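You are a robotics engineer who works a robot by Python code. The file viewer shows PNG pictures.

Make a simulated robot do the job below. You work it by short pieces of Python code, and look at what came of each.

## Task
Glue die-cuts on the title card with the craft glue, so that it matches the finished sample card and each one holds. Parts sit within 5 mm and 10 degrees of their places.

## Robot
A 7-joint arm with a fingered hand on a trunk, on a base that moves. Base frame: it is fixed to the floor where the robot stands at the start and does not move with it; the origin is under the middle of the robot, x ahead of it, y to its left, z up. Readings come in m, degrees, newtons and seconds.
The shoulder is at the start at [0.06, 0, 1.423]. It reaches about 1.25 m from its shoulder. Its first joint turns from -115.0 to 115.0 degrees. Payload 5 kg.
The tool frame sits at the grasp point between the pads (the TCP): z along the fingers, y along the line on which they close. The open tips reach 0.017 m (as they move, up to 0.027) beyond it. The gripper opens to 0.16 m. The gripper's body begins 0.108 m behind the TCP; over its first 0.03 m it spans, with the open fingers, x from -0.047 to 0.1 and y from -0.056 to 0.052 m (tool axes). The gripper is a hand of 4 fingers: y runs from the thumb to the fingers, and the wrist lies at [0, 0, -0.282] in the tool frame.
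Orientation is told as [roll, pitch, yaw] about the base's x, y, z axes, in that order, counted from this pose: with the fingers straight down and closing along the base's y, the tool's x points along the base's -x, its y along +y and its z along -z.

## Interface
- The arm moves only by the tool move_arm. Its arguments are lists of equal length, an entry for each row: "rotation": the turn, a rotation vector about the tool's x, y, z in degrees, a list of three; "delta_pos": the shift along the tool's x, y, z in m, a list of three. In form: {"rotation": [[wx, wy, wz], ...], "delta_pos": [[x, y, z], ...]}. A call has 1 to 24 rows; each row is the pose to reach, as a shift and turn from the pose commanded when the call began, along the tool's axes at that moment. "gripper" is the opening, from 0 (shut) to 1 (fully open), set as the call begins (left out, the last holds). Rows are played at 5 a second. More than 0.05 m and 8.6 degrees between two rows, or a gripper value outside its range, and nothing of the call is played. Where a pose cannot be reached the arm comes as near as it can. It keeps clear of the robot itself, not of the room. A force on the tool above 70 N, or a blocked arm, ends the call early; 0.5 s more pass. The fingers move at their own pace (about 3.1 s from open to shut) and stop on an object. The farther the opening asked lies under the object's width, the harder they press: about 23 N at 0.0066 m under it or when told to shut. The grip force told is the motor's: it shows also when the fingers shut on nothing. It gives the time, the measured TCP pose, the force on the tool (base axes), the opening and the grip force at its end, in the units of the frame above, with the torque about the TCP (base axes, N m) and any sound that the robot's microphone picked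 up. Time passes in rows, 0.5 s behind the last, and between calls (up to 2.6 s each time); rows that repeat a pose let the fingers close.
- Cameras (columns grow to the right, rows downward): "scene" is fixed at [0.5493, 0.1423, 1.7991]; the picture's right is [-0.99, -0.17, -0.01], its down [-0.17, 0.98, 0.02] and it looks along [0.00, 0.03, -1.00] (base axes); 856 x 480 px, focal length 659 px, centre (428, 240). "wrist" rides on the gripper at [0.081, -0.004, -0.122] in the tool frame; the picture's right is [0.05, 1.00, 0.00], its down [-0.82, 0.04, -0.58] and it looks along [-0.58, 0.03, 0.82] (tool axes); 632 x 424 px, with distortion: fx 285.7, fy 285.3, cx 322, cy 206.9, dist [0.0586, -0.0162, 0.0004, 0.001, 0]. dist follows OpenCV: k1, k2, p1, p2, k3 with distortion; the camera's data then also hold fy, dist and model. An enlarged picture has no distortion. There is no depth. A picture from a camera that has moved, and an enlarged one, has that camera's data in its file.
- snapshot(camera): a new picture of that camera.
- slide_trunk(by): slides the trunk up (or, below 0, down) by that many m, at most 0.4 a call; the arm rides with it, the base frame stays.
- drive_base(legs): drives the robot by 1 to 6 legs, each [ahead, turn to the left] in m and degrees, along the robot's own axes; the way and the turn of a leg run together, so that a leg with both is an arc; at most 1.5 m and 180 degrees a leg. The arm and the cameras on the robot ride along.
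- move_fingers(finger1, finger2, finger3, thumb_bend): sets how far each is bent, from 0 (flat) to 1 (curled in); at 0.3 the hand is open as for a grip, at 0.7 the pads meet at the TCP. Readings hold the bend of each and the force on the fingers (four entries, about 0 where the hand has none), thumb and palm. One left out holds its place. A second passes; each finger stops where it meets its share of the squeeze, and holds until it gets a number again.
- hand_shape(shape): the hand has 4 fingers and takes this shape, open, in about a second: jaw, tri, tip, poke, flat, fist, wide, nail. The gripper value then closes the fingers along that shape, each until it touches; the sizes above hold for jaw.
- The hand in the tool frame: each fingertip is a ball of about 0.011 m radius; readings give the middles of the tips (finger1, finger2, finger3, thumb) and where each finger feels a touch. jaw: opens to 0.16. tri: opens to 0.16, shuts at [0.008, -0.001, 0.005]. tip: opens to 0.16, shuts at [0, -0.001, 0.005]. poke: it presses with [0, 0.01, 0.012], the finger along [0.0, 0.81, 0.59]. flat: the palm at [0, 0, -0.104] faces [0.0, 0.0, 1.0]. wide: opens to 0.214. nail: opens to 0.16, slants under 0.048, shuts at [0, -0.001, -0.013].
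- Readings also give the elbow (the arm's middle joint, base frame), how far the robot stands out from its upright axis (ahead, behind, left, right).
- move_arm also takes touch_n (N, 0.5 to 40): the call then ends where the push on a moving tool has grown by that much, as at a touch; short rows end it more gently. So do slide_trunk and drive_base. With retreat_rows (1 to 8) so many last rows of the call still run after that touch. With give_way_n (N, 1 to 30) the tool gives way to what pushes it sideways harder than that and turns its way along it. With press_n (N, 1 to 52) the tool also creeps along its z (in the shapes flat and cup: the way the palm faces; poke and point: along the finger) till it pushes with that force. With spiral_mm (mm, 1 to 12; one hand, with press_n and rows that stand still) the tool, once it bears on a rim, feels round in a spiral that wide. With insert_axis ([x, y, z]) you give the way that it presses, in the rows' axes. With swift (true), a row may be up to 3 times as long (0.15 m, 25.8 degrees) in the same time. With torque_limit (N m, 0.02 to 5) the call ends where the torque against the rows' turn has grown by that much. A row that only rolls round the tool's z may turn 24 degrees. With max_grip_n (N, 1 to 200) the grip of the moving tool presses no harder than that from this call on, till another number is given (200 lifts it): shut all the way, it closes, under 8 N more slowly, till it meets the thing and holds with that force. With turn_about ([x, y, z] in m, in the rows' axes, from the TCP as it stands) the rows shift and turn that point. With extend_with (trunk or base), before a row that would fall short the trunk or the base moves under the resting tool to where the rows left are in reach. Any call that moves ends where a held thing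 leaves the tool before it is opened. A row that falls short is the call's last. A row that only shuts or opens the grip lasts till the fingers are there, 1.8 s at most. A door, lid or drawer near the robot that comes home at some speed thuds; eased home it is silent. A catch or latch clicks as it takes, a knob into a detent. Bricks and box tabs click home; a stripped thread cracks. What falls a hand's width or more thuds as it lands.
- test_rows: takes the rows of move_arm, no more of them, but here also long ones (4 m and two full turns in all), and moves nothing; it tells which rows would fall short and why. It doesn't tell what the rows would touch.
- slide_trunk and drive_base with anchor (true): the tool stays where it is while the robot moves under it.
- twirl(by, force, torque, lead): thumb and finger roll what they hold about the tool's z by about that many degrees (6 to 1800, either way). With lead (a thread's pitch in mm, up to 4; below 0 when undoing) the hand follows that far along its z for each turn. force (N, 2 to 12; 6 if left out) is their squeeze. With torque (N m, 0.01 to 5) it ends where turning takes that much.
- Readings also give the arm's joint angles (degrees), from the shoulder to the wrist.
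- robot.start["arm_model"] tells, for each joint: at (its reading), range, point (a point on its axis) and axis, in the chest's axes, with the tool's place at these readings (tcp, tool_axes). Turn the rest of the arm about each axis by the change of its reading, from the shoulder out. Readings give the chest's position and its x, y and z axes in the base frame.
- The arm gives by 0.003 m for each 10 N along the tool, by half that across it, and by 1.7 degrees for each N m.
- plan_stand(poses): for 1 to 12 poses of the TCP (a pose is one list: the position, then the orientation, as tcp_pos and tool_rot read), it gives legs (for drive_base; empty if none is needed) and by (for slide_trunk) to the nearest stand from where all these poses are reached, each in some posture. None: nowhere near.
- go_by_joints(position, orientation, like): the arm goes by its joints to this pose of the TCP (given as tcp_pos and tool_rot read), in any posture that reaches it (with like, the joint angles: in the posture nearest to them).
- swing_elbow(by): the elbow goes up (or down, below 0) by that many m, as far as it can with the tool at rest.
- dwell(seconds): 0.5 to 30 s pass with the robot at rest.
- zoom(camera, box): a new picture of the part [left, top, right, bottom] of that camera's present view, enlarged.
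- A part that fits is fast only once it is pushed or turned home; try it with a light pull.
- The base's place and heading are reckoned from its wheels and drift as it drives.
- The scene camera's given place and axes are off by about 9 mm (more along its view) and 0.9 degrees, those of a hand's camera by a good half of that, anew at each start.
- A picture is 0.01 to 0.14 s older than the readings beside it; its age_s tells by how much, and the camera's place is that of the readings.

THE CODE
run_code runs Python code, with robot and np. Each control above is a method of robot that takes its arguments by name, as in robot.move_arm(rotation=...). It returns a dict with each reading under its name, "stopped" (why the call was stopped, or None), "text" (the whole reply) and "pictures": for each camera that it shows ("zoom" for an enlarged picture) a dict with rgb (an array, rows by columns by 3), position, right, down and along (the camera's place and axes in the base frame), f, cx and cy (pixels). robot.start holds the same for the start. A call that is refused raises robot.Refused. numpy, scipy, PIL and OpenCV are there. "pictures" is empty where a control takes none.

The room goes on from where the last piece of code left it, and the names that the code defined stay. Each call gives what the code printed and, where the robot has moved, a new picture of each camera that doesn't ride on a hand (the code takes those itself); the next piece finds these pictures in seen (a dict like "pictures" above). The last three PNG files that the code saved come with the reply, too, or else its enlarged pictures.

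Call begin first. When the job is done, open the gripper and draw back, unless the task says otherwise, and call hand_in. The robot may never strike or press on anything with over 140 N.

Request:
begin()

```text
The code runs in /workdir/runs/start0.
t: 0.0
tcp_pos: [0.5275, -0.2952, 1.0344]
tool_rot: [0.0, 0.0, 0.0]
wrist_force: [0.7, -1.4, -0.2]
torque: [-0.01, -0.02, -0.02]
opening: 0.1599
finger_force: 0.1
shape: jaw
bend: [0.3, 0.3, 0.3, 0.3]
finger forces: [0.0, 0.0, 0.0, 0.0, 0.0, 0.1]
fingertips: [[0.0301, 0.0902, 0.007], [0.0004, 0.0899, 0.0077], [-0.0308, 0.0896, 0.0074], [0.0009, -0.092, 0.0038]]
joint angles: [37.5, 45.0, 6.2, 119.0, -15.4, 16.8, -108.3]
elbow: [0.3671, -0.2268, 1.7416]
trunk travel left (down, up): [-0.778, 0.212]
robot x, y, heading: [0.001, -0.0023, -0.0]
stands out: [0.589, 0.31, 0.35, 0.403]
chest position: [0.0006, 0.0005, 1.4228]
chest axes: [[1.0, 0.0, -0.0001], [0.0, 1.0, 0.0001], [0.0001, -0.0001, 1.0]]
at 0 s; pictures: scene
```

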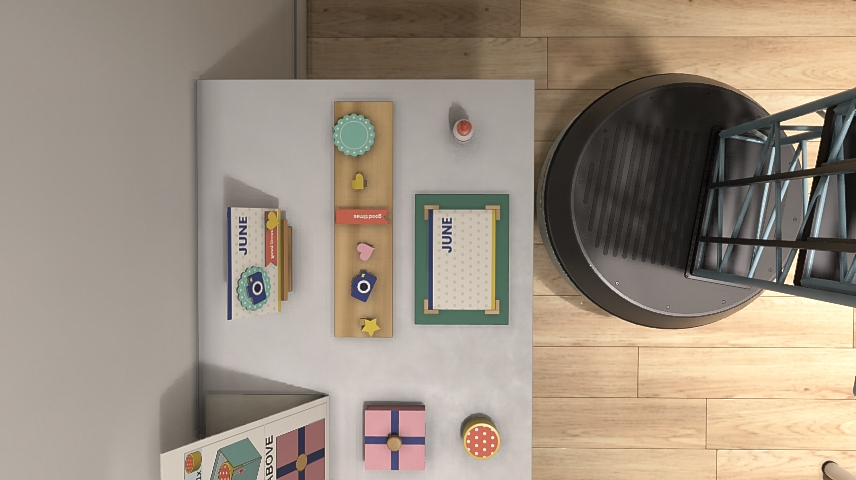

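```python
from PIL import Image
import json
print(robot.start.keys())
for k,v in robot.start.items():
    if k not in('pictures','text'): print(k,v)
p=robot.start['pictures']['scene']
print({k:v for k,v in p.items() if k!='rgb'})
def save(p,name): Image.fromarray(p['rgb']).save(name)
for n,b in [('a',[200,180,320,340]),('b',[310,90,410,350]),('c',[400,90,530,340])]:
    r=robot.zoom(camera='scene',box=b)
    q=r['pictures']['zoom']; print(q['rgb'].shape,{k:v for k,v in q.items() if k!='rgb'})
    save(q,n+'.png')
```

```text
dict_keys(['stopped', 'text', 't', 'tcp_pos', 'tool_rot', 'wrist_force', 'torque', 'opening', 'finger_force', 'shape', 'bend', 'finger forces', 'fingertips', 'joint angles', 'elbow', 'trunk travel left (down, up)', 'robot x, y, heading', 'stands out', 'chest position', 'chest axes', 'pictures', 'arm_model'])
stopped None
t 0.0
tcp_pos [0.5275, -0.2952, 1.0344]
tool_rot [0.0, 0.0, 0.0]
wrist_force [0.7, -1.4, -0.2]
torque [-0.01, -0.02, -0.02]
opening 0.1599
finger_force 0.1
shape jaw
bend [0.3, 0.3, 0.3, 0.3]
finger forces [0.0, 0.0, 0.0, 0.0, 0.0, 0.1]
fingertips [[0.0301, 0.0902, 0.007], [0.0004, 0.0899, 0.0077], [-0.0308, 0.0896, 0.0074], [0.0009, -0.092, 0.0038]]
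joint angles [37.5, 45.0, 6.2, 119.0, -15.4, 16.8, -108.3]
elbow [0.3671, -0.2268, 1.7416]
trunk travel left (down, up) [-0.778, 0.212]
robot x, y, heading [0.001, -0.0023, -0.0]
stands out [0.589, 0.31, 0.35, 0.403]
chest position [0.0006, 0.0005, 1.4228]
chest axes [[1.0, 0.0, -0.0001], [0.0, 1.0, 0.0001], [0.0001, -0.0001, 1.0]]
arm_model {'at': [37.52, 45.01, 6.22, 118.98, -15.41, 16.76, -108.33], 'range': [[-112.0, 112.0], [-18.0, 155.0], [-147.0, 147.0], [2.0, 147.0], [-164.0, 164.0], [-115.0, 115.0], [-172.0, 172.0]], 'point': [[0.0599, 0.0001, -0.0999], [0.0599, 0.0001, 0.0001], [0.1439, -0.0644, 0.106], [0.3668, -0.2297, 0.3227], [0.4414, -0.2665, 0.1935], [0.5272, -0.2949, -0.1065], [0.5272, -0.2949, -0.1765]], 'axis': [[0.0001, -0.0001, -1.0], [0.609, 0.7931, 0.0], [0.5608, -0.4307, 0.7071], [0.5447, 0.8351, 0.0765], [0.2737, -0.0908, -0.9575], [0.3145, 0.9493, -0.0001], [0.0, -0.0001, -1.0]], 'slides': [False, False, False, False, False, False, False], 'tcp': [0.5272, -0.295, -0.3883], 'tool_axes': [[-1.0, 0.0, 0.0], [0.0, 1.0, -0.0001], [0.0, -0.0001, -1.0]]}
{'position': array([0.5493, 0.1423, 1.7991]), 'right': array([-0.9852, -0.1715, -0.0071]), 'down': array([-0.1717,  0.9849,  0.0242]), 'along': array([ 0.0029,  0.0251, -0.9997]), 'f': 659.4, 'cx': 428.0, 'cy': 240.0, 'age_s': 0.122}
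(480, 856, 3) {'position': array([0.5493, 0.1423, 1.7991]), 'right': array([-0.9852, -0.1715, -0.0071]), 'down': array([-0.1717,  0.9849,  0.0242]), 'along': array([ 0.0029,  0.0251, -0.9997]), 'f': 1978.2, 'cx': 932.0, 'cy': 180.0, 'age_s': 0.122}
(480, 856, 3) {'position': array([0.5493, 0.1423, 1.7991]), 'right': array([-0.9852, -0.1715, -0.0071]), 'down': array([-0.1717,  0.9849,  0.0242]), 'along': array([ 0.0029,  0.0251, -0.9997]), 'f': 1217.3, 'cx': 553.5, 'cy': 276.9, 'age_s': 0.122}
(480, 856, 3) {'position': array([0.5493, 0.1423, 1.7991]), 'right': array([-0.9852, -0.1715, -0.0071]), 'down': array([-0.1717,  0.9849,  0.0242]), 'along': array([ 0.0029,  0.0251, -0.9997]), 'f': 1266.0, 'cx': 357.0, 'cy': 288.0, 'age_s': 0.122}
at 0 s; pictures: a.png, b.png, c.png
```

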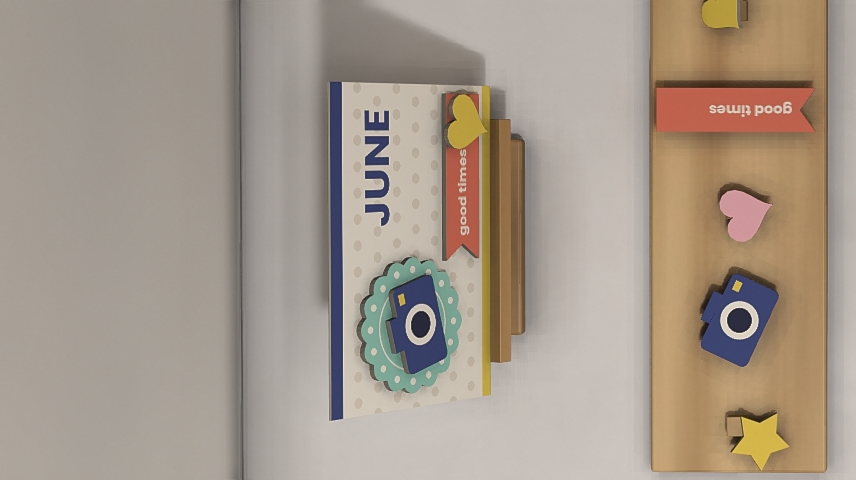

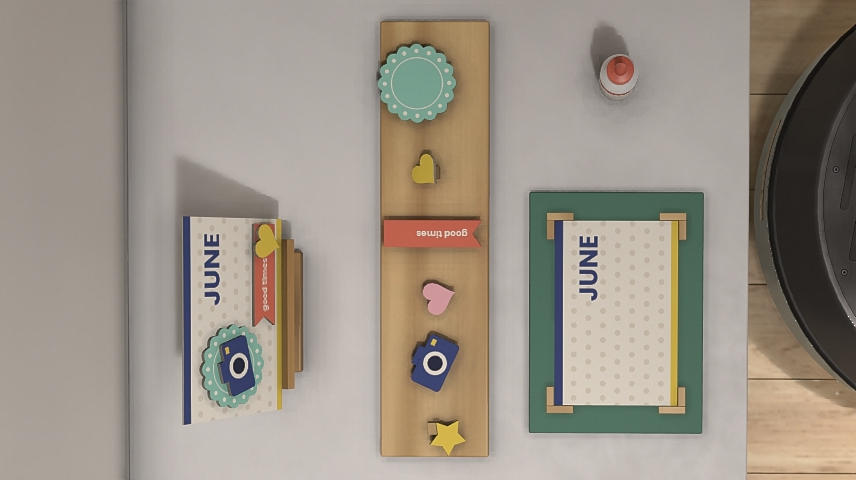

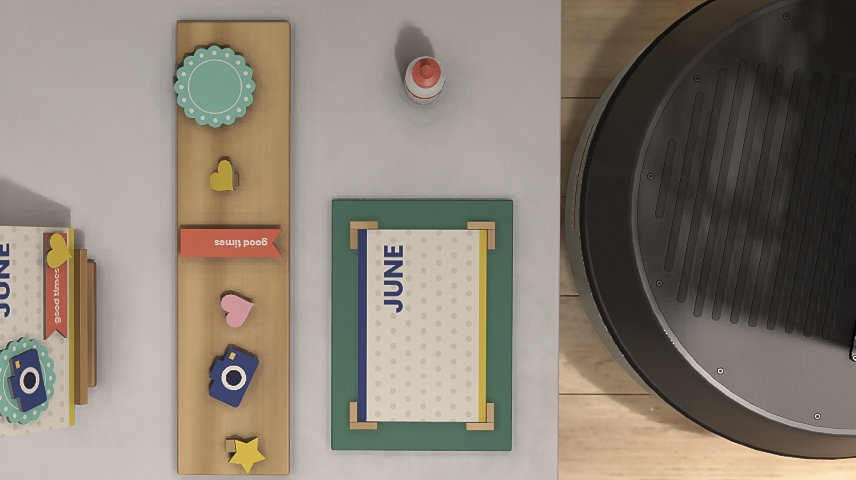

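```python
for n,b in [('a',[180,200,340,330]),('b',[400,100,520,165])]:
    r=robot.zoom(camera='scene',box=b)
    q=r['pictures']['zoom']
    save(q,n+'.png')
r=robot.snapshot(camera='wrist'); q=r['pictures']['wrist']; save(q,'c.png'); print({k:v for k,v in q.items() if k!='rgb'})
```

```text
{'position': array([ 0.4461, -0.2991,  1.1572]), 'right': array([-0.0521,  0.9987, -0.    ]), 'down': array([0.8156, 0.0426, 0.577 ]), 'along': array([ 0.5763,  0.0301, -0.8167]), 'f': 285.7, 'cx': 322.0, 'cy': 206.9, 'fy': 285.3, 'dist': array([ 0.0586, -0.0162,  0.0004,  0.001 ,  0.    ]), 'model': 'radial', 'age_s': 0.119}
at 0 s; pictures: a.png, b.png, c.png
```

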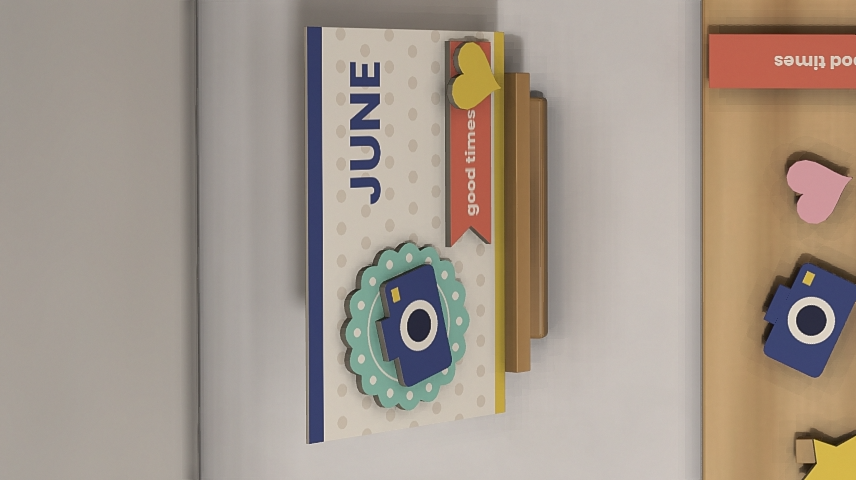

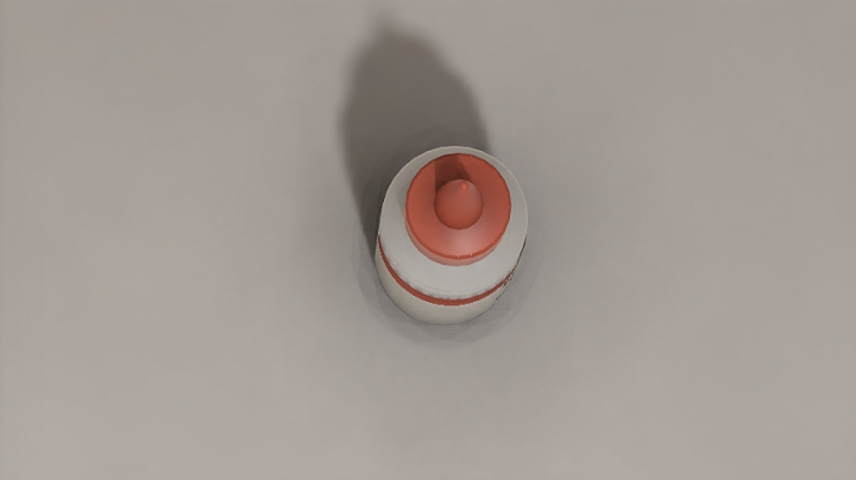

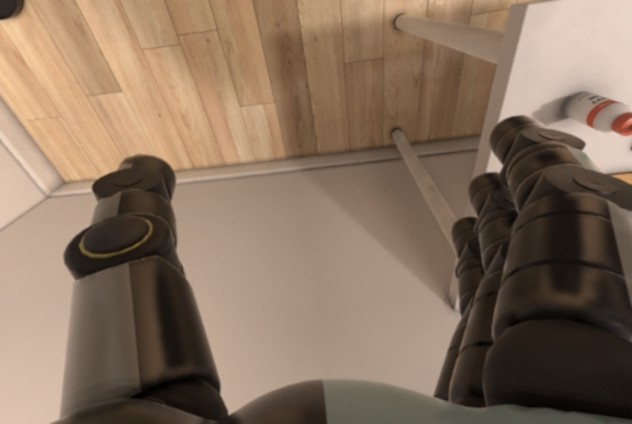

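```python
import cv2
from scipy.spatial.transform import Rotation as Rot
R0=np.diag([-1.,1,-1])
def rpy2R(r): return Rot.from_euler('xyz',r,degrees=True).as_matrix()@R0
def R2rpy(R): return Rot.from_matrix(R@R0.T).as_euler('xyz',degrees=True)
def ray(p,u,v):
    if 'dist' in p and p.get('dist') is not None:
        K=np.array([[p['f'],0,p['cx']],[0,p.get('fy',p['f']),p['cy']],[0,0,1]])
        x,y=cv2.undistortPoints(np.array([[[u,v]]],float),K,np.array(p['dist']))[0,0]
    else:
        x=(u-p['cx'])/p['f']; y=(v-p['cy'])/p.get('fy',p['f'])
    d=np.array(p['along'])+x*np.array(p['right'])+y*np.array(p['down'])
    return np.array(p['position']),d/np.linalg.norm(d)
def onz(p,u,v,z):
    o,d=ray(p,u,v); return o+d*(z-o[2])/d[2]
def proj(p,X):
    X=np.atleast_2d(X)-p['position']
    x=X@p['right']/(X@p['along']); y=X@p['down']/(X@p['along'])
    if p.get('dist') is not None:
        k1,k2,p1,p2,k3=p['dist']; r2=x*x+y*y; s=1+k1*r2+k2*r2**2+k3*r2**3
        x,y=x*s+2*p1*x*y+p2*(r2+2*x*x), y*s+p1*(r2+2*y*y)+2*p2*x*y
    return np.stack([p['cx']+p['f']*x,p['cy']+p.get('fy',p['f'])*y],-1)
def tri(rays):
    A=np.zeros((3,3));b=np.zeros(3)
    for o,d in rays:
        M=np.eye(3)-np.outer(d,d);A+=M;b+=M@o
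    X=np.linalg.solve(A,b)
    return X,[np.linalg.norm(np.cross(X-o,d)) for o,d in rays]
S0=robot.start['pictures']['scene']
W0=q
print(tri([ray(S0,534,80),ray(W0,510,4)]))
r=robot.zoom(camera='wrist',box=[520,70,632,150]); save(r['pictures']['zoom'],'a.png')
r=robot.zoom(camera='scene',box=[140,370,340,480]); save(r['pictures']['zoom'],'b.png')
```

```text
(array([ 0.43785384, -0.10223858,  0.7811983 ]), [np.float64(0.003639641212555351), np.float64(0.003639641212555262)])
at 0 s; pictures: a.png, b.png
```

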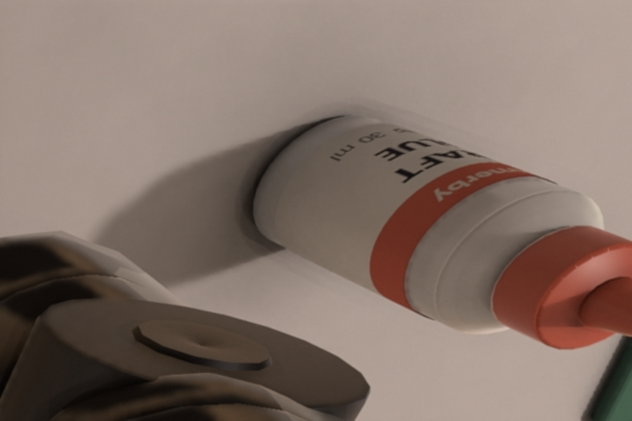

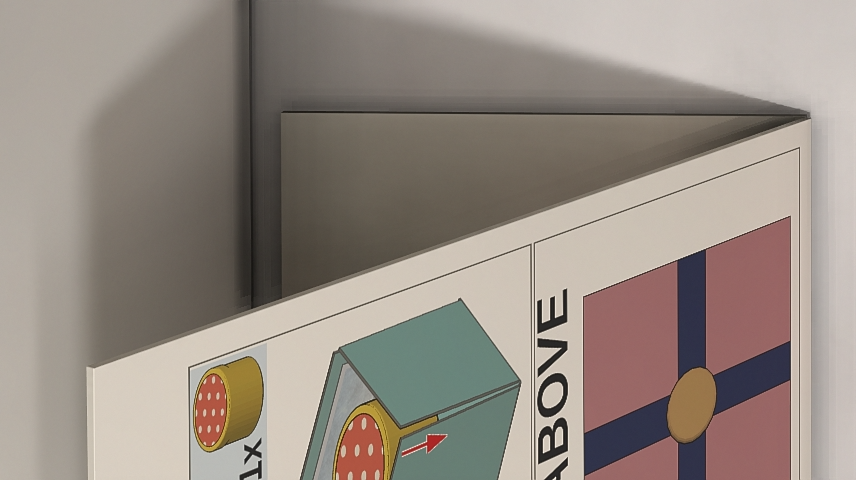

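```python
for n,(u,v,z) in dict(tc=(534,80,.78),tc2=(197,80,.78),tc3=(531,479,.78),glue=(461,134,.78),card=(462,259,.785),doily=(353,134,.8),yh=(358,181,.8),ban=(361,216,.8),ph=(366,251,.8),cam=(363,286,.8),star=(370,326,.8),sample=(260,260,.82),c1=(428,209,.785),c2=(496,209,.785),c3=(496,310,.785),c4=(428,310,.785),box=(394,440,.84),tape=(481,439,.82)).items():
    print(n,onz(S0,u,v,z).round(4))
```

```text
tc [ 0.4341 -0.1021  0.78  ]
tc2 [ 0.9452 -0.014   0.78  ]
tc3 [0.3303 0.5073 0.78  ]
glue [ 0.5302 -0.0016  0.78  ]
card [0.4957 0.1876 0.785 ]
doily [0.6913 0.029  0.8   ]
yh [0.6719 0.0976 0.8   ]
ban [0.6585 0.149  0.8   ]
ph [0.642 0.2   0.8  ]
cam [0.6375 0.2532 0.8   ]
star [0.6167 0.3115 0.8   ]
sample [0.7935 0.2392 0.82  ]
c1 [0.5604 0.1208 0.785 ]
c2 [0.4575 0.1029 0.785 ]
c3 [0.4305 0.2561 0.785 ]
c4 [0.5337 0.2742 0.785 ]
box [0.5509 0.4639 0.84  ]
tape [0.423  0.4465 0.82  ]
at 0 s; pictures: none, as the robot has not moved
```

```python
last=dict(robot.start)
def upd(r):
    global last
    if 'tcp_pos' in r: last=r
    return r
def pose(): return np.array(last['tcp_pos'],float), rpy2R(last['tool_rot'])
def rows_to(P,R,p0=None,r0=None,step=0.04,astep=7.5,nmin=1):
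    if p0 is None: p0,r0=pose()
    d=r0.T@(np.array(P)-p0); w=Rot.from_matrix(r0.T@R).as_rotvec(degrees=True)
    n=max(nmin,int(np.ceil(np.linalg.norm(d)/step)),int(np.ceil(np.linalg.norm(w)/astep)))
    return [(w*(i+1)/n).tolist() for i in range(n)],[(d*(i+1)/n).tolist() for i in range(n)]
def brief(r):
    print('t',r['t'],'pos',r['tcp_pos'],'rot',r['tool_rot'],'F',r['wrist_force'],'open',r['opening'],'gf',r['finger_force'],'stopped',r['stopped'])
def goto(P,R=None,step=0.04,astep=7.5,verbose=True,hold=0,**kw):
    if R is None: R=pose()[1]
    R=np.array(R)
    if R.shape==(3,): R=rpy2R(R)
    while True:
        ro,dp=rows_to(P,R,step=step,astep=astep)
        more=len(ro)+hold>24
        if more: ro,dp=ro[:20],dp[:20]
        else: ro=ro+[ro[-1]]*hold; dp=dp+[dp[-1]]*hold
        r=upd(robot.move_arm(rotation=ro,delta_pos=dp,**kw))
        if r['stopped'] or not more: break
    if verbose: brief(r)
    return r
def test(P,R):
    R=np.array(R)
    if R.shape==(3,): R=rpy2R(R)
    ro,dp=rows_to(P,R,step=0.08,astep=15)
    return robot.test_rows(rotation=ro,delta_pos=dp)['text']
def snap(name=None,cam='wrist'):
    p=robot.snapshot(camera=cam)['pictures'][cam]
    if name: save(p,name)
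    return p
def zoom(box,name=None,cam='wrist'):
    p=robot.zoom(camera=cam,box=[int(round(b)) for b in box])['pictures']['zoom']
    if name: save(p,name)
    return p
TA=np.radians(9.9); ex=np.array([np.cos(TA),np.sin(TA),0]); ey=np.array([-np.sin(TA),np.cos(TA),0]); ez=np.array([0,0,1.])
print(test([0.45,-0.02,1.0],[0,0,10]))
r=goto([0.45,-0.02,1.0],[0,0,10]); print(r['text'])
W1=snap('a.png')
```

```text
every row is in reach
fingertips at the last pose, as now bent (base frame): [[0.405, 0.064, 0.994], [0.434, 0.069, 0.994], [0.464, 0.074, 0.994], [0.466, -0.11, 0.997]]
t 2.1 pos [0.4516, -0.0187, 1.0011] rot [0.0, -0.1, 9.9] F [-0.7, 0.0, -0.7] open 0.1599 gf 0.1 stopped None
t: 2.1
tcp_pos: [0.4516, -0.0187, 1.0011]
tool_rot: [0.0, -0.1, 9.9]
wrist_force: [-0.7, 0.0, -0.7]
torque: [-0.01, 0.0, -0.01]
opening: 0.1599
finger_force: 0.1
shape: jaw
bend: [0.3, 0.3, 0.3, 0.3]
finger forces: [0.0, 0.0, 0.0, 0.0, 0.0, 0.0]
fingertips: [[0.0302, 0.0903, 0.006], [0.0004, 0.0897, 0.0066], [-0.0296, 0.0893, 0.0053], [0.0009, -0.092, 0.0038]]
joint angles: [1.2, 45.0, -1.4, 139.3, -11.1, -4.5, -91.0]
elbow: [0.4454, -0.0118, 1.7445]
joints allow a turn about the tool's z of: [360.0, -160.0]
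trunk travel left (down, up): [-0.778, 0.212]
robot x, y, heading: [0.001, -0.0023, -0.0]
stands out: [0.534, 0.31, 0.35, 0.35]
chest position: [0.0006, 0.0004, 1.4228]
chest axes: [[1.0, -0.0001, 0.0], [0.0001, 1.0, 0.0002], [0.0, -0.0002, 1.0]]
at 2 s; pictures: scene, a.png
```

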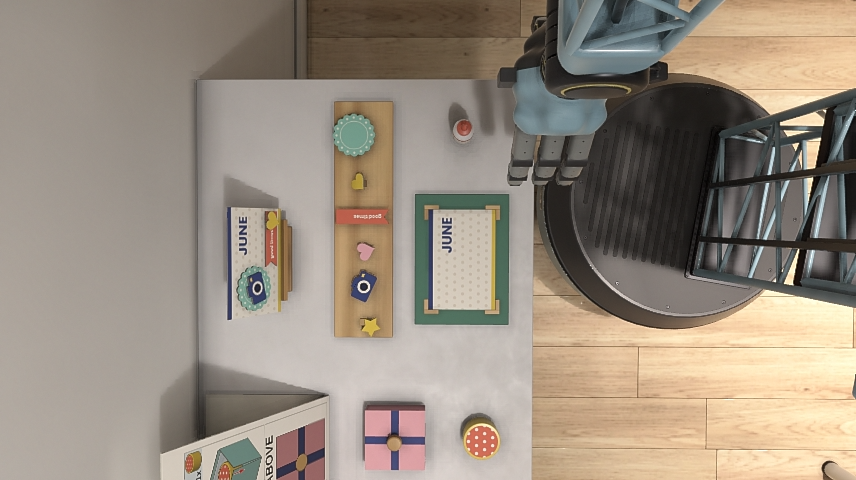

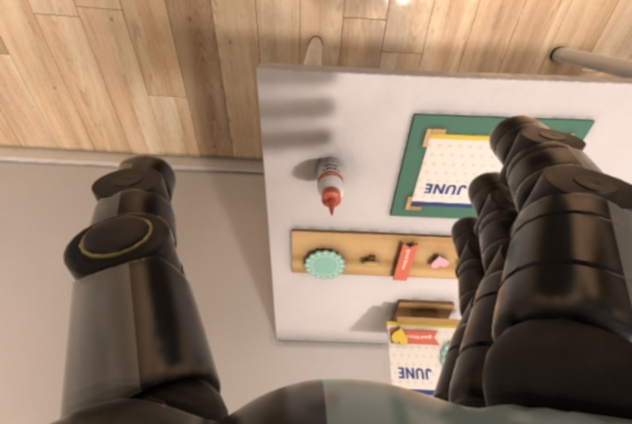

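```python
def rot180(name): Image.open(name).rotate(180).save(name)
Zg1=zoom([280,150,385,220],'a.png'); rot180('a.png')
Zt1=zoom([290,222,395,292],'b.png'); rot180('b.png')
Zt2=zoom([360,222,465,292],'c.png'); rot180('c.png')
```

```text
at 2 s; pictures: a.png, b.png, c.png
```

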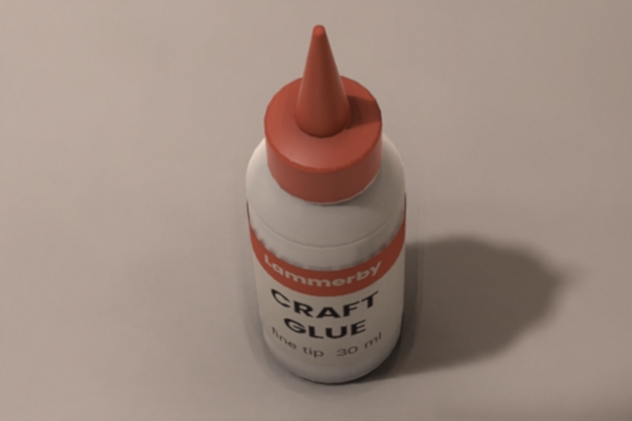

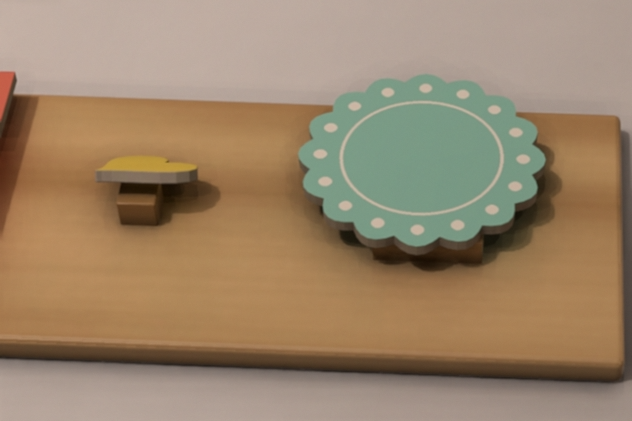

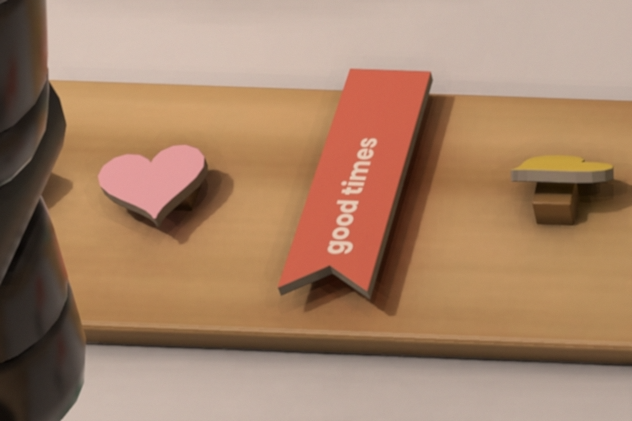

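```python
views={}
def view(key):
    p=snap(); P,R=pose()
    views[key]=dict(p=p,P=P,R=R); return p
def zat(X,w=105,name=None,key=None,rot=True):
    p=snap(); u,v=proj(p,X)[0]; h=w*424/632
    u=np.clip(u,w/2,632-w/2); v=np.clip(v,h/2,424-h/2)
    z=zoom([u-w/2,v-h/2,u+w/2,v+h/2],name)
    if name and rot: rot180(name)
    if key: 
        P,R=pose(); views[key]=dict(p=z,P=P,R=R)
    return z
view('v1')
goto([0.58,0.085,0.95],[0,0,10])
save(view('v2'),'a.png'); rot180('a.png')
zat([0.672,0.0976,0.795],80,'b.png','yh2')
z=zoom([340,168,380,194],'c.png',cam='scene')
```

```text
t 3.7 pos [0.5803, 0.085, 0.9493] rot [0.1, -0.1, 9.9] F [0.1, 0.3, 0.2] open 0.1599 gf 0.1 stopped None
at 4 s; pictures: scene, a.png, b.png, c.png
```

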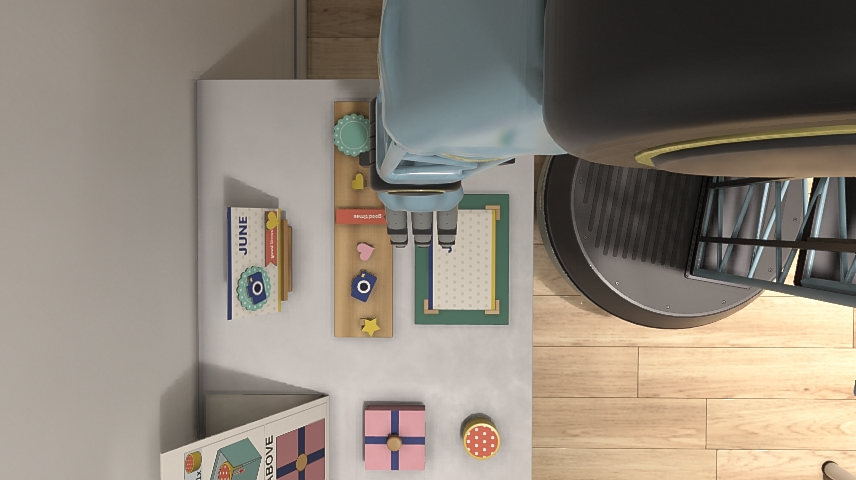

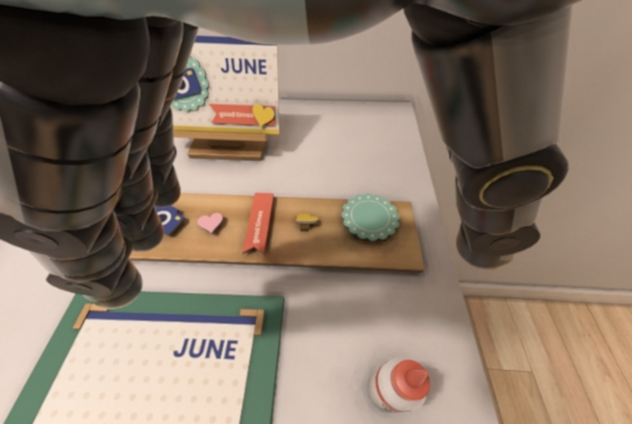

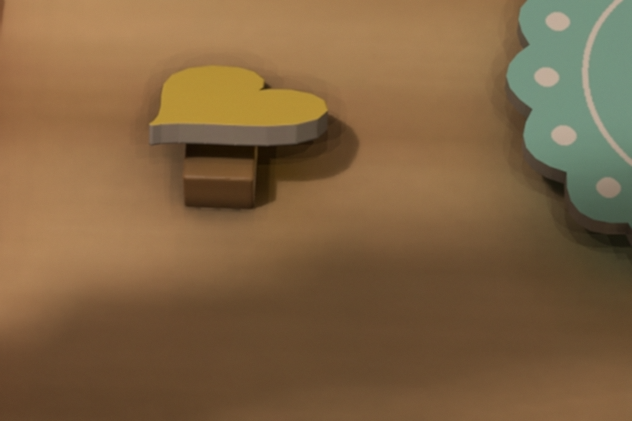

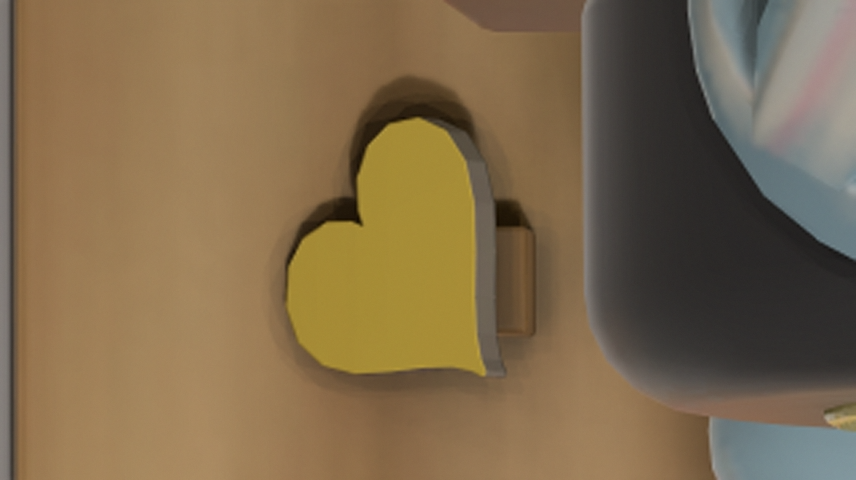

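```python
goto([0.66,0.215,0.96],[0,0,10])
save(view('v3'),'a.png'); rot180('a.png')
zat([0.80,0.24,0.83],210,'b.png','s3')
```

```text
t 5.1 pos [0.6581, 0.2159, 0.9584] rot [-0.2, 0.3, 10.4] F [0.0, -1.2, -0.6] open 0.1599 gf 0.0 stopped None
at 5 s; pictures: scene, a.png, b.png
```

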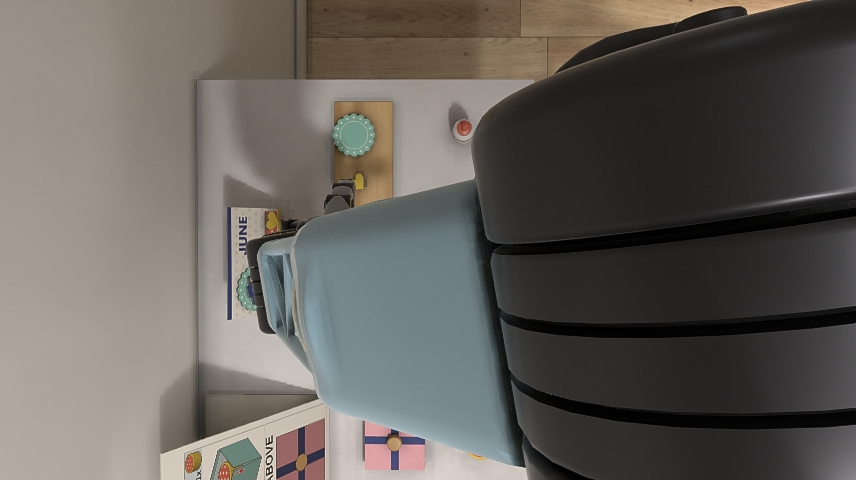

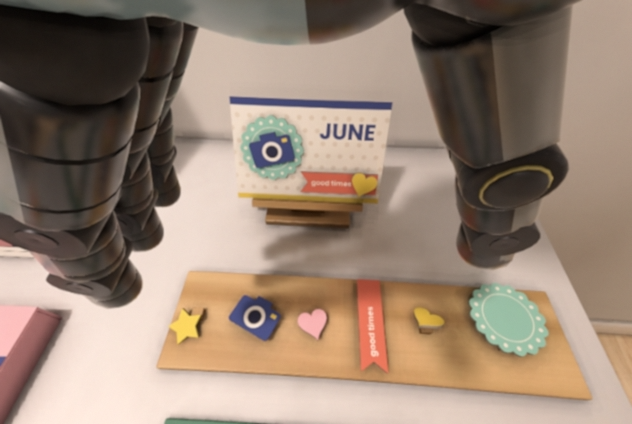

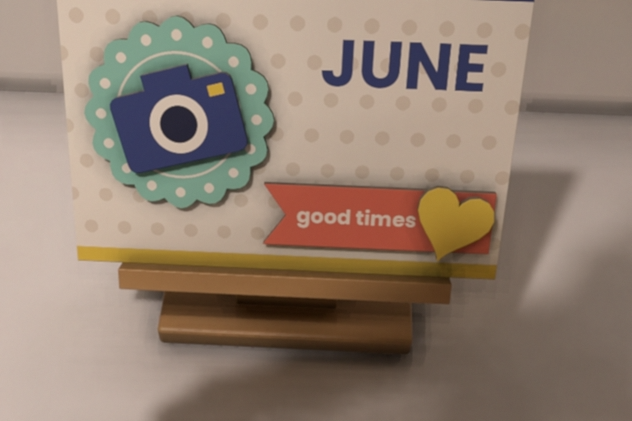

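```python
def zbox(key,box,name=None):
    z=zoom(box,name); P,R=pose(); views[key]=dict(p=z,P=P,R=R); return z
def rb(l,t,r,b): return [632-r,424-b,632-l,424-t]
zbox('s3',rb(220,88,400,209),'a.png');rot180('a.png')
zbox('s3l',rb(222,105,332,185),'b.png');rot180('b.png')
zbox('s3r',rb(290,145,396,216),'c.png');rot180('c.png')
zbox('t3a',rb(160,270,300,364));zbox('t3b',rb(290,270,450,385));zbox('t3c',rb(440,270,600,400))
print(last['text'])
```

```text
t: 5.1
tcp_pos: [0.6581, 0.2159, 0.9584]
tool_rot: [-0.2, 0.3, 10.4]
wrist_force: [0.0, -1.2, -0.6]
torque: [-0.02, -0.03, -0.04]
opening: 0.1599
finger_force: 0.0
shape: jaw
bend: [0.3, 0.3, 0.3, 0.3]
finger forces: [0.0, 0.0, 0.0, 0.0, 0.1, 0.1]
fingertips: [[0.0302, 0.0903, 0.006], [0.0004, 0.0897, 0.0066], [-0.0296, 0.0893, 0.0053], [0.0009, -0.092, 0.0038]]
joint angles: [-20.1, 57.0, -0.3, 103.4, 0.7, 19.9, -81.1]
elbow: [0.4733, 0.1531, 1.6592]
joints allow a turn about the tool's z of: [310.0, -140.0]
trunk travel left (down, up): [-0.778, 0.212]
robot x, y, heading: [0.001, -0.0023, -0.0]
stands out: [0.723, 0.31, 0.35, 0.35]
chest position: [-0.0, -0.0006, 1.4242]
chest axes: [[1.0, -0.0001, 0.0], [0.0001, 1.0, 0.0002], [0.0, -0.0002, 1.0]]
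at 5 s; pictures: a.png, b.png, c.png
```

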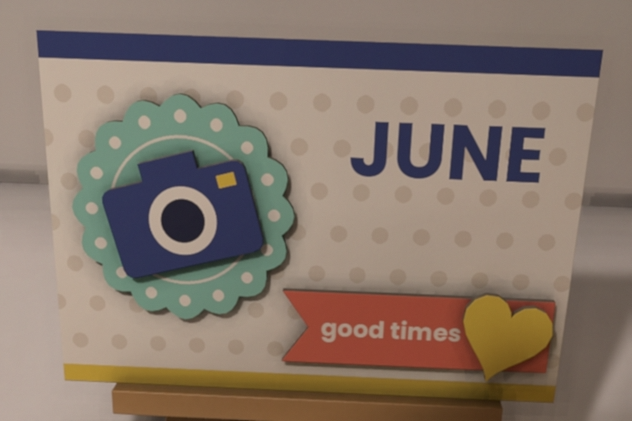

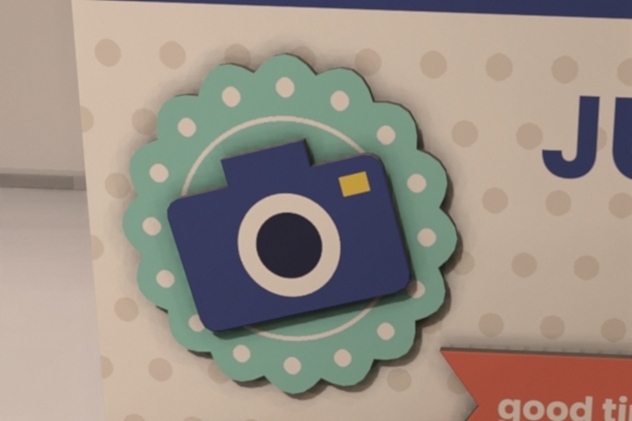

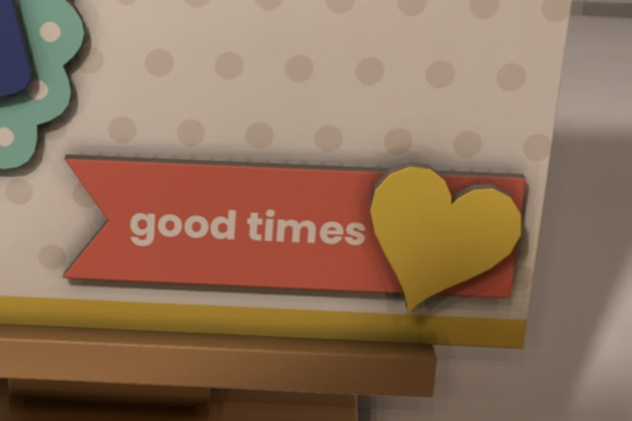

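```python
CC=np.array([0.4957,0.1876,0.785])
def lookpose(X,yaw,dist,pitch=0,roll=0):
    R=rpy2R([roll,pitch,0]); R=Rot.from_euler('z',yaw,degrees=True).as_matrix()@R
    cam=np.array([0.081,-0.004,-0.122]); al=np.array([-0.5763,0.0301,0.8167])
    return np.array(X)-R@(cam+al*dist),R
P,R=lookpose(CC,10,0.30,pitch=25); print(P,test(P,R))
goto(P,R,hold=2)
save(view('c1'),'a.png'); rot180('a.png')
zat(CC,180,'b.png','c1z')
```

```text
[0.46575453 0.17721221 0.93531931] every row is in reach
fingertips at the last pose, as now bent (base frame): [[0.42, 0.26, 0.943], [0.447, 0.265, 0.931], [0.474, 0.269, 0.918], [0.479, 0.086, 0.932]]
t 6.7 pos [0.4643, 0.1772, 0.9371] rot [-0.1, 24.8, 9.8] F [0.3, 0.1, 1.0] open 0.1599 gf 0.0 stopped None
at 7 s; pictures: scene, a.png, b.png
```

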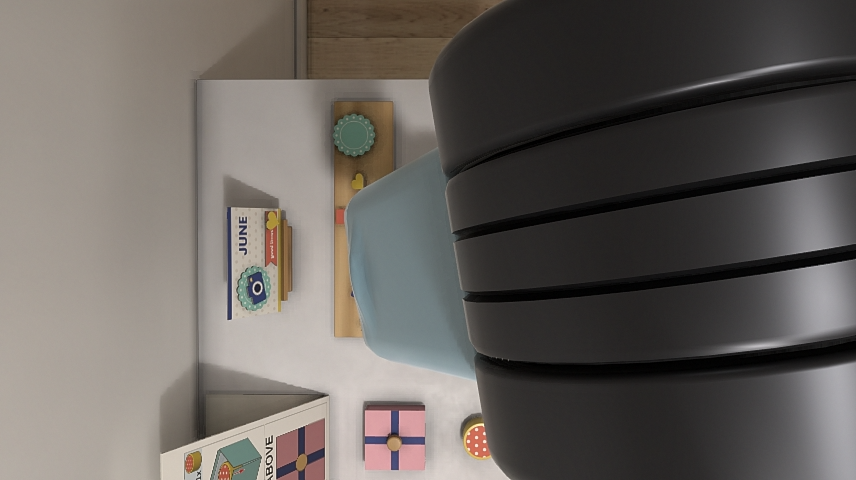

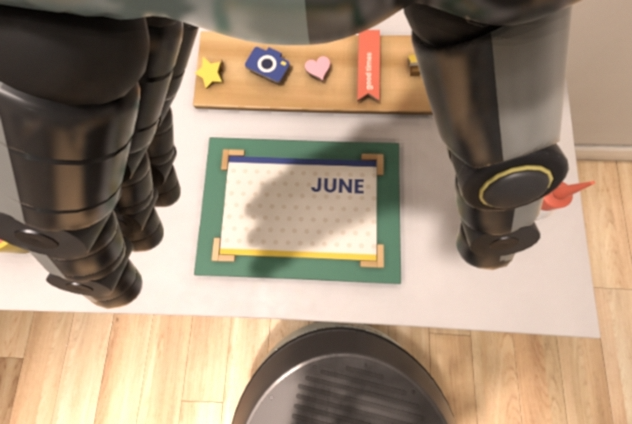

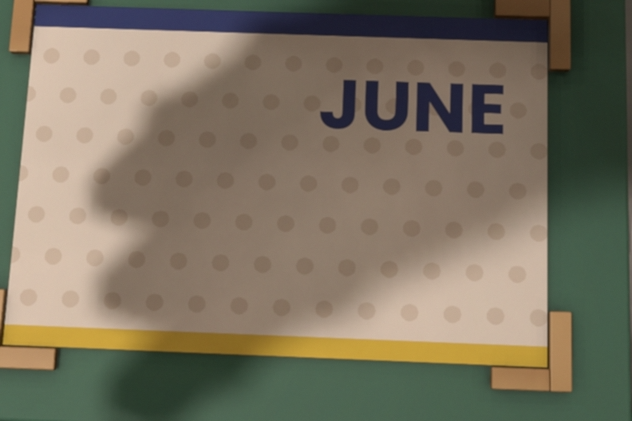

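```python
def calview(key,w=240):
    p=view(key+'f'); u,v=proj(p,CC)[0]; h=w*424/632
    zbox(key,[u-w/2,v-h/2,u+w/2,v+h/2])
calview('k0')
ims=[views['k0']['p']['rgb']]
for i,(yaw,pitch,dist) in enumerate([(10,0,0.35),(-35,10,0.32),(-80,15,0.31),(55,10,0.32),(100,15,0.31)]):
    P,R=lookpose(CC,yaw,dist,pitch=pitch); t=test(P,R); print(P.round(3),t.split('\n')[0])
    if not t.startswith('every'): continue
    goto(P,R,hold=3); print(last['joint angles'])
    calview('k%d'%(i+1)); ims.append(views['k%d'%(i+1)]['p']['rgb'])
def sheet(ims,name,cols=3):
    h=max(i.shape[0] for i in ims); w=max(i.shape[1] for i in ims)
    rows=(len(ims)+cols-1)//cols; S=np.zeros((rows*h,cols*w,3),np.uint8)
    for k,i in enumerate(ims): S[k//cols*h:k//cols*h+i.shape[0],k%cols*w:k%cols*w+i.shape[1]]=i
    Image.fromarray(S).save(name)
sheet(ims,'a.png')
```

```text
[0.378 0.16  0.949] every row is in reach
t 8.4 pos [0.3774, 0.1604, 0.9493] rot [0.3, 0.0, 9.8] F [-0.4, -0.5, -0.1] open 0.1599 gf 0.1 stopped None
[-25.1, 53.1, 1.4, 140.9, 3.6, -14.2, -77.4]
[0.429 0.228 0.94 ] every row is in reach
t 10.6 pos [0.43, 0.2276, 0.9387] rot [0.1, 9.9, -34.7] F [-0.1, 0.1, -0.8] open 0.1599 gf 0.1 stopped None
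[-17.4, 55.0, 9.0, 128.1, 22.5, 2.7, -54.9]
[0.48  0.246 0.937] every row is in reach
t 12.9 pos [0.4801, 0.244, 0.9359] rot [-0.2, 15.1, -80.2] F [1.2, -0.5, 0.3] open 0.1599 gf 0.0 stopped None
[-1.9, 58.6, 21.0, 126.0, 39.0, -4.4, -35.6]
[0.456 0.121 0.94 ] every row is in reach
t 17.5 pos [0.4557, 0.1215, 0.9402] rot [0.1, 10.2, 55.0] F [0.0, 0.2, -0.4] open 0.1599 gf 0.1 stopped None
[-23.9, 54.4, -3.2, 128.1, -24.8, 6.9, -98.3]
[0.511 0.129 0.937] every row is in reach
t 19.6 pos [0.5113, 0.1287, 0.9396] rot [0.0, 15.2, 100.0] F [-0.3, -0.2, -0.5] open 0.1599 gf 0.0 stopped None
[-36.0, 56.4, -12.1, 124.2, -41.2, 6.6, -120.1]
at 20 s; pictures: scene, a.png
```

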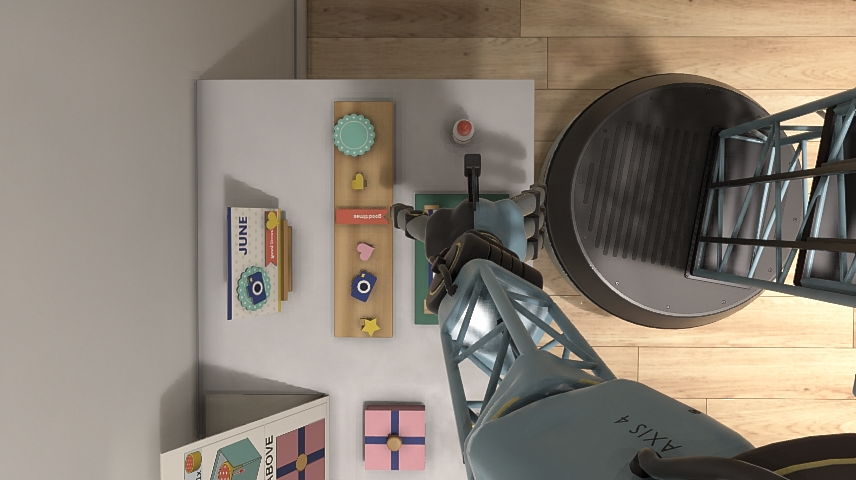

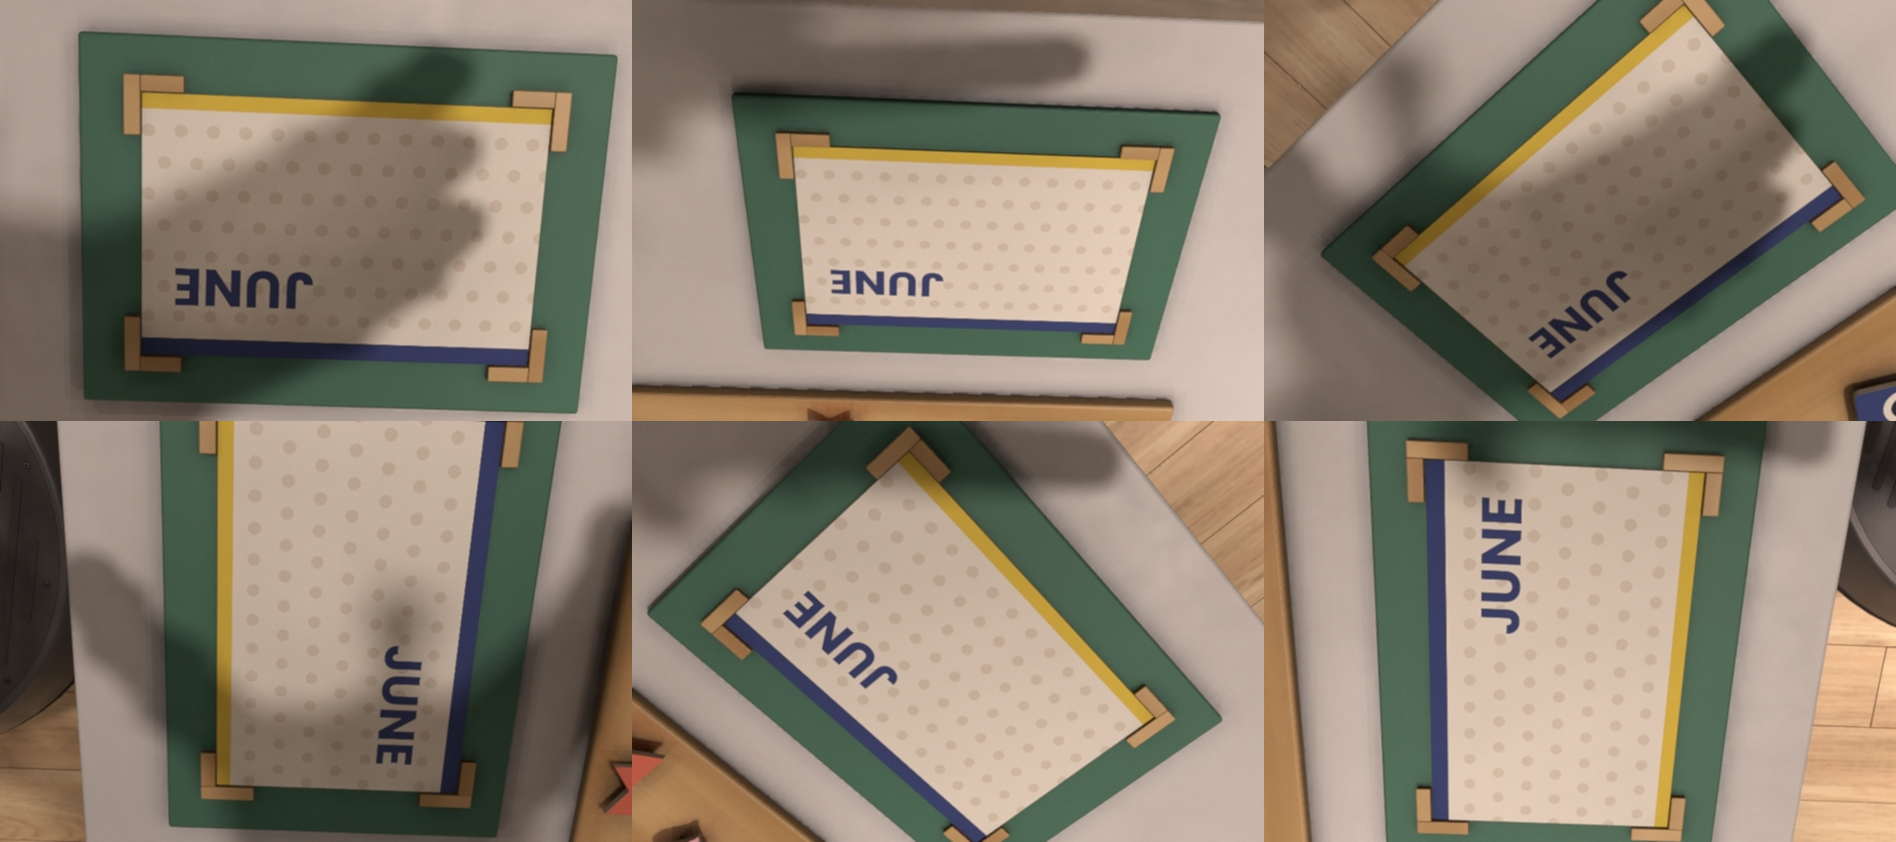

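```python
from scipy.optimize import least_squares
from scipy import ndimage as ndi
picks={'k0':dict(BR=(142,107),BL=(551,124),TL=(530,350),TR=(142,337)),
'k1':dict(BR=(794-632,157),BL=(1154-632,171),TL=(1116-632,323),TR=(806-632,314)),
'k2':dict(BR=(1407-1264,266),BL=(1692-1264,17),TL=(1831-1264,186),TR=(1551-1264,392)),
'k3':dict(BR=(230,785-421),TR=(441,792-421)),
'k4':dict(BR=(899-632,462-421),BL=(1143-632,727-421),TL=(988-632,836-421),TR=(735-632,612-421)),
'k5':dict(BR=(1689-1264,472-421),BL=(1654-1264,826-421),TL=(1448-1264,820-421),TR=(1444-1264,461-421))}
for c in ['BR','BL','TL','TR']:
    X,e=tri([ray(views[k]['p'],*picks[k][c]) for k in picks if c in picks[k]]); print(c,X.round(4),np.round(e,4))
for k in picks:
    v=views[k]; p=v['p']; print(k,(v['R'].T@(p['position']-v['P'])).round(4),(v['R'].T@p['along']).round(4),(v['R'].T@p['right']).round(4),p['f'],p.get('fy'),p['cx'],p['cy'])
```

```text
BR [0.4721 0.1148 0.7981] [0.0035 0.0023 0.0023 0.0017 0.0016 0.002 ]
BL [0.4447 0.2652 0.8006] [0.003  0.0017 0.0014 0.0006 0.0023]
TL [0.5327 0.2812 0.7999] [0.0028 0.0016 0.0014 0.0011 0.0016]
TR [0.5612 0.1303 0.7973] [0.0032 0.0025 0.0014 0.0019 0.0016 0.0015]
k0 [ 0.0816 -0.0042 -0.1215] [-0.5756  0.0321  0.8171] [ 0.0515  0.9986 -0.003 ] 750.1 None 316.3 206.6
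k1 [ 0.0796 -0.0045 -0.1226] [-0.5786  0.0293  0.8151] [5.200e-02 9.986e-01 9.000e-04] 749.7 None 316.3 214.2
k2 [ 0.0812 -0.006  -0.1226] [-0.5769  0.0306  0.8162] [ 5.150e-02  9.987e-01 -9.000e-04] 750.1 None 313.7 211.6
k3 [ 0.0823 -0.0049 -0.1229] [-0.5767  0.0279  0.8165] [0.05   0.9988 0.001 ] 750.1 None 311.3 211.6
k4 [ 0.0818 -0.0045 -0.123 ] [-0.5766  0.0298  0.8166] [0.0515 0.9987 0.    ] 750.1 None 316.3 211.6
k5 [ 0.0801 -0.0033 -0.1214] [-0.5787  0.0284  0.815 ] [0.0526 0.9987 0.0025] 749.7 None 316.3 214.2
at 20 s; pictures: none, as the robot has not moved
```

```python
CW,CH=0.1524,0.1016
# provisional card coords (a right, b up) of white region's corners
cc={'BR':(CW/2,-0.0452),'BL':(-CW/2,-0.0452),'TL':(-CW/2,0.0442),'TR':(CW/2,0.0442)}
SC=5000 # px per m
def toimg(ab): ab=np.array(ab,float); return np.stack([(ab[...,0]+0.085)*SC,(0.06-ab[...,1])*SC],-1)
def fromimg(uv): uv=np.array(uv,float); return np.stack([uv[...,0]/SC-0.085,0.06-uv[...,1]/SC],-1)
def dots(rect):
    g=rect.astype(float).mean(2); 
    bg=cv2.morphologyEx(g,cv2.MORPH_CLOSE,cv2.getStructuringElement(cv2.MORPH_ELLIPSE,(37,37)))
    d=ndi.gaussian_filter(1-g/np.maximum(bg,1),1.5)
    lab,n=ndi.label(d>0.06); out=[]
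    for i in range(1,n+1):
        m=lab==i; A=m.sum()
        if 250<A<600:
            ys,xs=np.nonzero(m)
            if abs(np.ptp(ys)-np.ptp(xs))<4 and np.ptp(xs)<28 and d[m].max()<0.25: out.append((xs.mean(),ys.mean()))
    return np.array(out)
Hs={}
for k in picks:
    src=[picks[k][c] for c in picks[k]]; dst=[toimg(cc[c]) for c in picks[k]]
    if k=='k3':
        src+= [tuple(proj(views[k]['p'],np.array(X))[0]+np.array([0,0])) for X in ([0.4447,0.2652,0.8006],[0.5327,0.2812,0.7999])]; dst+=[toimg(cc['BL']),toimg(cc['TL'])]
    Hs[k]=cv2.getPerspectiveTransform(np.float32(src),np.float32(dst))
rect={k:cv2.warpPerspective(views[k]['p']['rgb'],Hs[k],(850,600),flags=cv2.INTER_CUBIC) for k in Hs}
D={k:dots(rect[k]) for k in Hs}
ims=[]
for k in Hs:
    im=rect[k].copy()
    for x,y in D[k]: cv2.circle(im,(int(x),int(y)),3,(255,0,0),-1)
    ims.append(im); print(k,len(D[k]))
sheet(ims,'a.png',3)
print((fromimg(D['k0'])*1000).round(1).tolist())
```

```text
k0 69
k1 81
k2 72
k3 72
k4 80
k5 81
[[-9.6, 34.9], [14.2, 34.9], [26.1, 35.0], [50.1, 35.0], [62.0, 35.0], [-33.6, 34.8], [2.3, 34.9], [38.1, 34.9], [-69.4, 34.7], [-57.4, 34.8], [-45.5, 34.8], [-15.7, 22.9], [-3.7, 22.9], [8.1, 23.0], [68.0, 23.0], [-63.5, 22.8], [-51.5, 22.8], [26.1, 11.0], [62.0, 11.0], [-33.8, 10.9], [-21.7, 10.9], [-9.8, 11.0], [2.2, 11.0], [14.1, 11.0], [38.0, 11.0], [50.0, 11.0], [-57.6, 10.9], [-69.5, 10.8], [56.0, -1.0], [-39.8, -1.1], [-3.8, -1.1], [20.1, -1.0], [32.0, -1.0], [44.0, -1.0], [67.9, -0.8], [-63.6, -1.1], [-27.9, -1.2], [-15.8, -1.1], [8.1, -1.1], [-33.8, -12.8], [-9.9, -13.1], [2.0, -13.0], [14.1, -13.0], [26.0, -13.0], [38.0, -13.0], [49.8, -12.7], [-69.7, -13.1], [-57.7, -13.1], [-21.9, -13.0], [-27.9, -25.1], [-15.9, -25.0], [-4.0, -25.1], [8.1, -25.1], [20.0, -25.1], [68.0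, -25.0], [-63.7, -25.1], [-39.5, -25.3], [56.0, -25.0], [-45.7, -36.9], [-22.0, -37.1], [-9.9, -37.1], [2.0, -37.1], [13.9, -36.4], [-69.8, -37.1], [-57.9, -37.1], [-34.0, -37.1], [37.9, -37.1], [49.9, -37.1], [62.0, -37.1]]
at 20 s; pictures: none, as the robot has not moved
```

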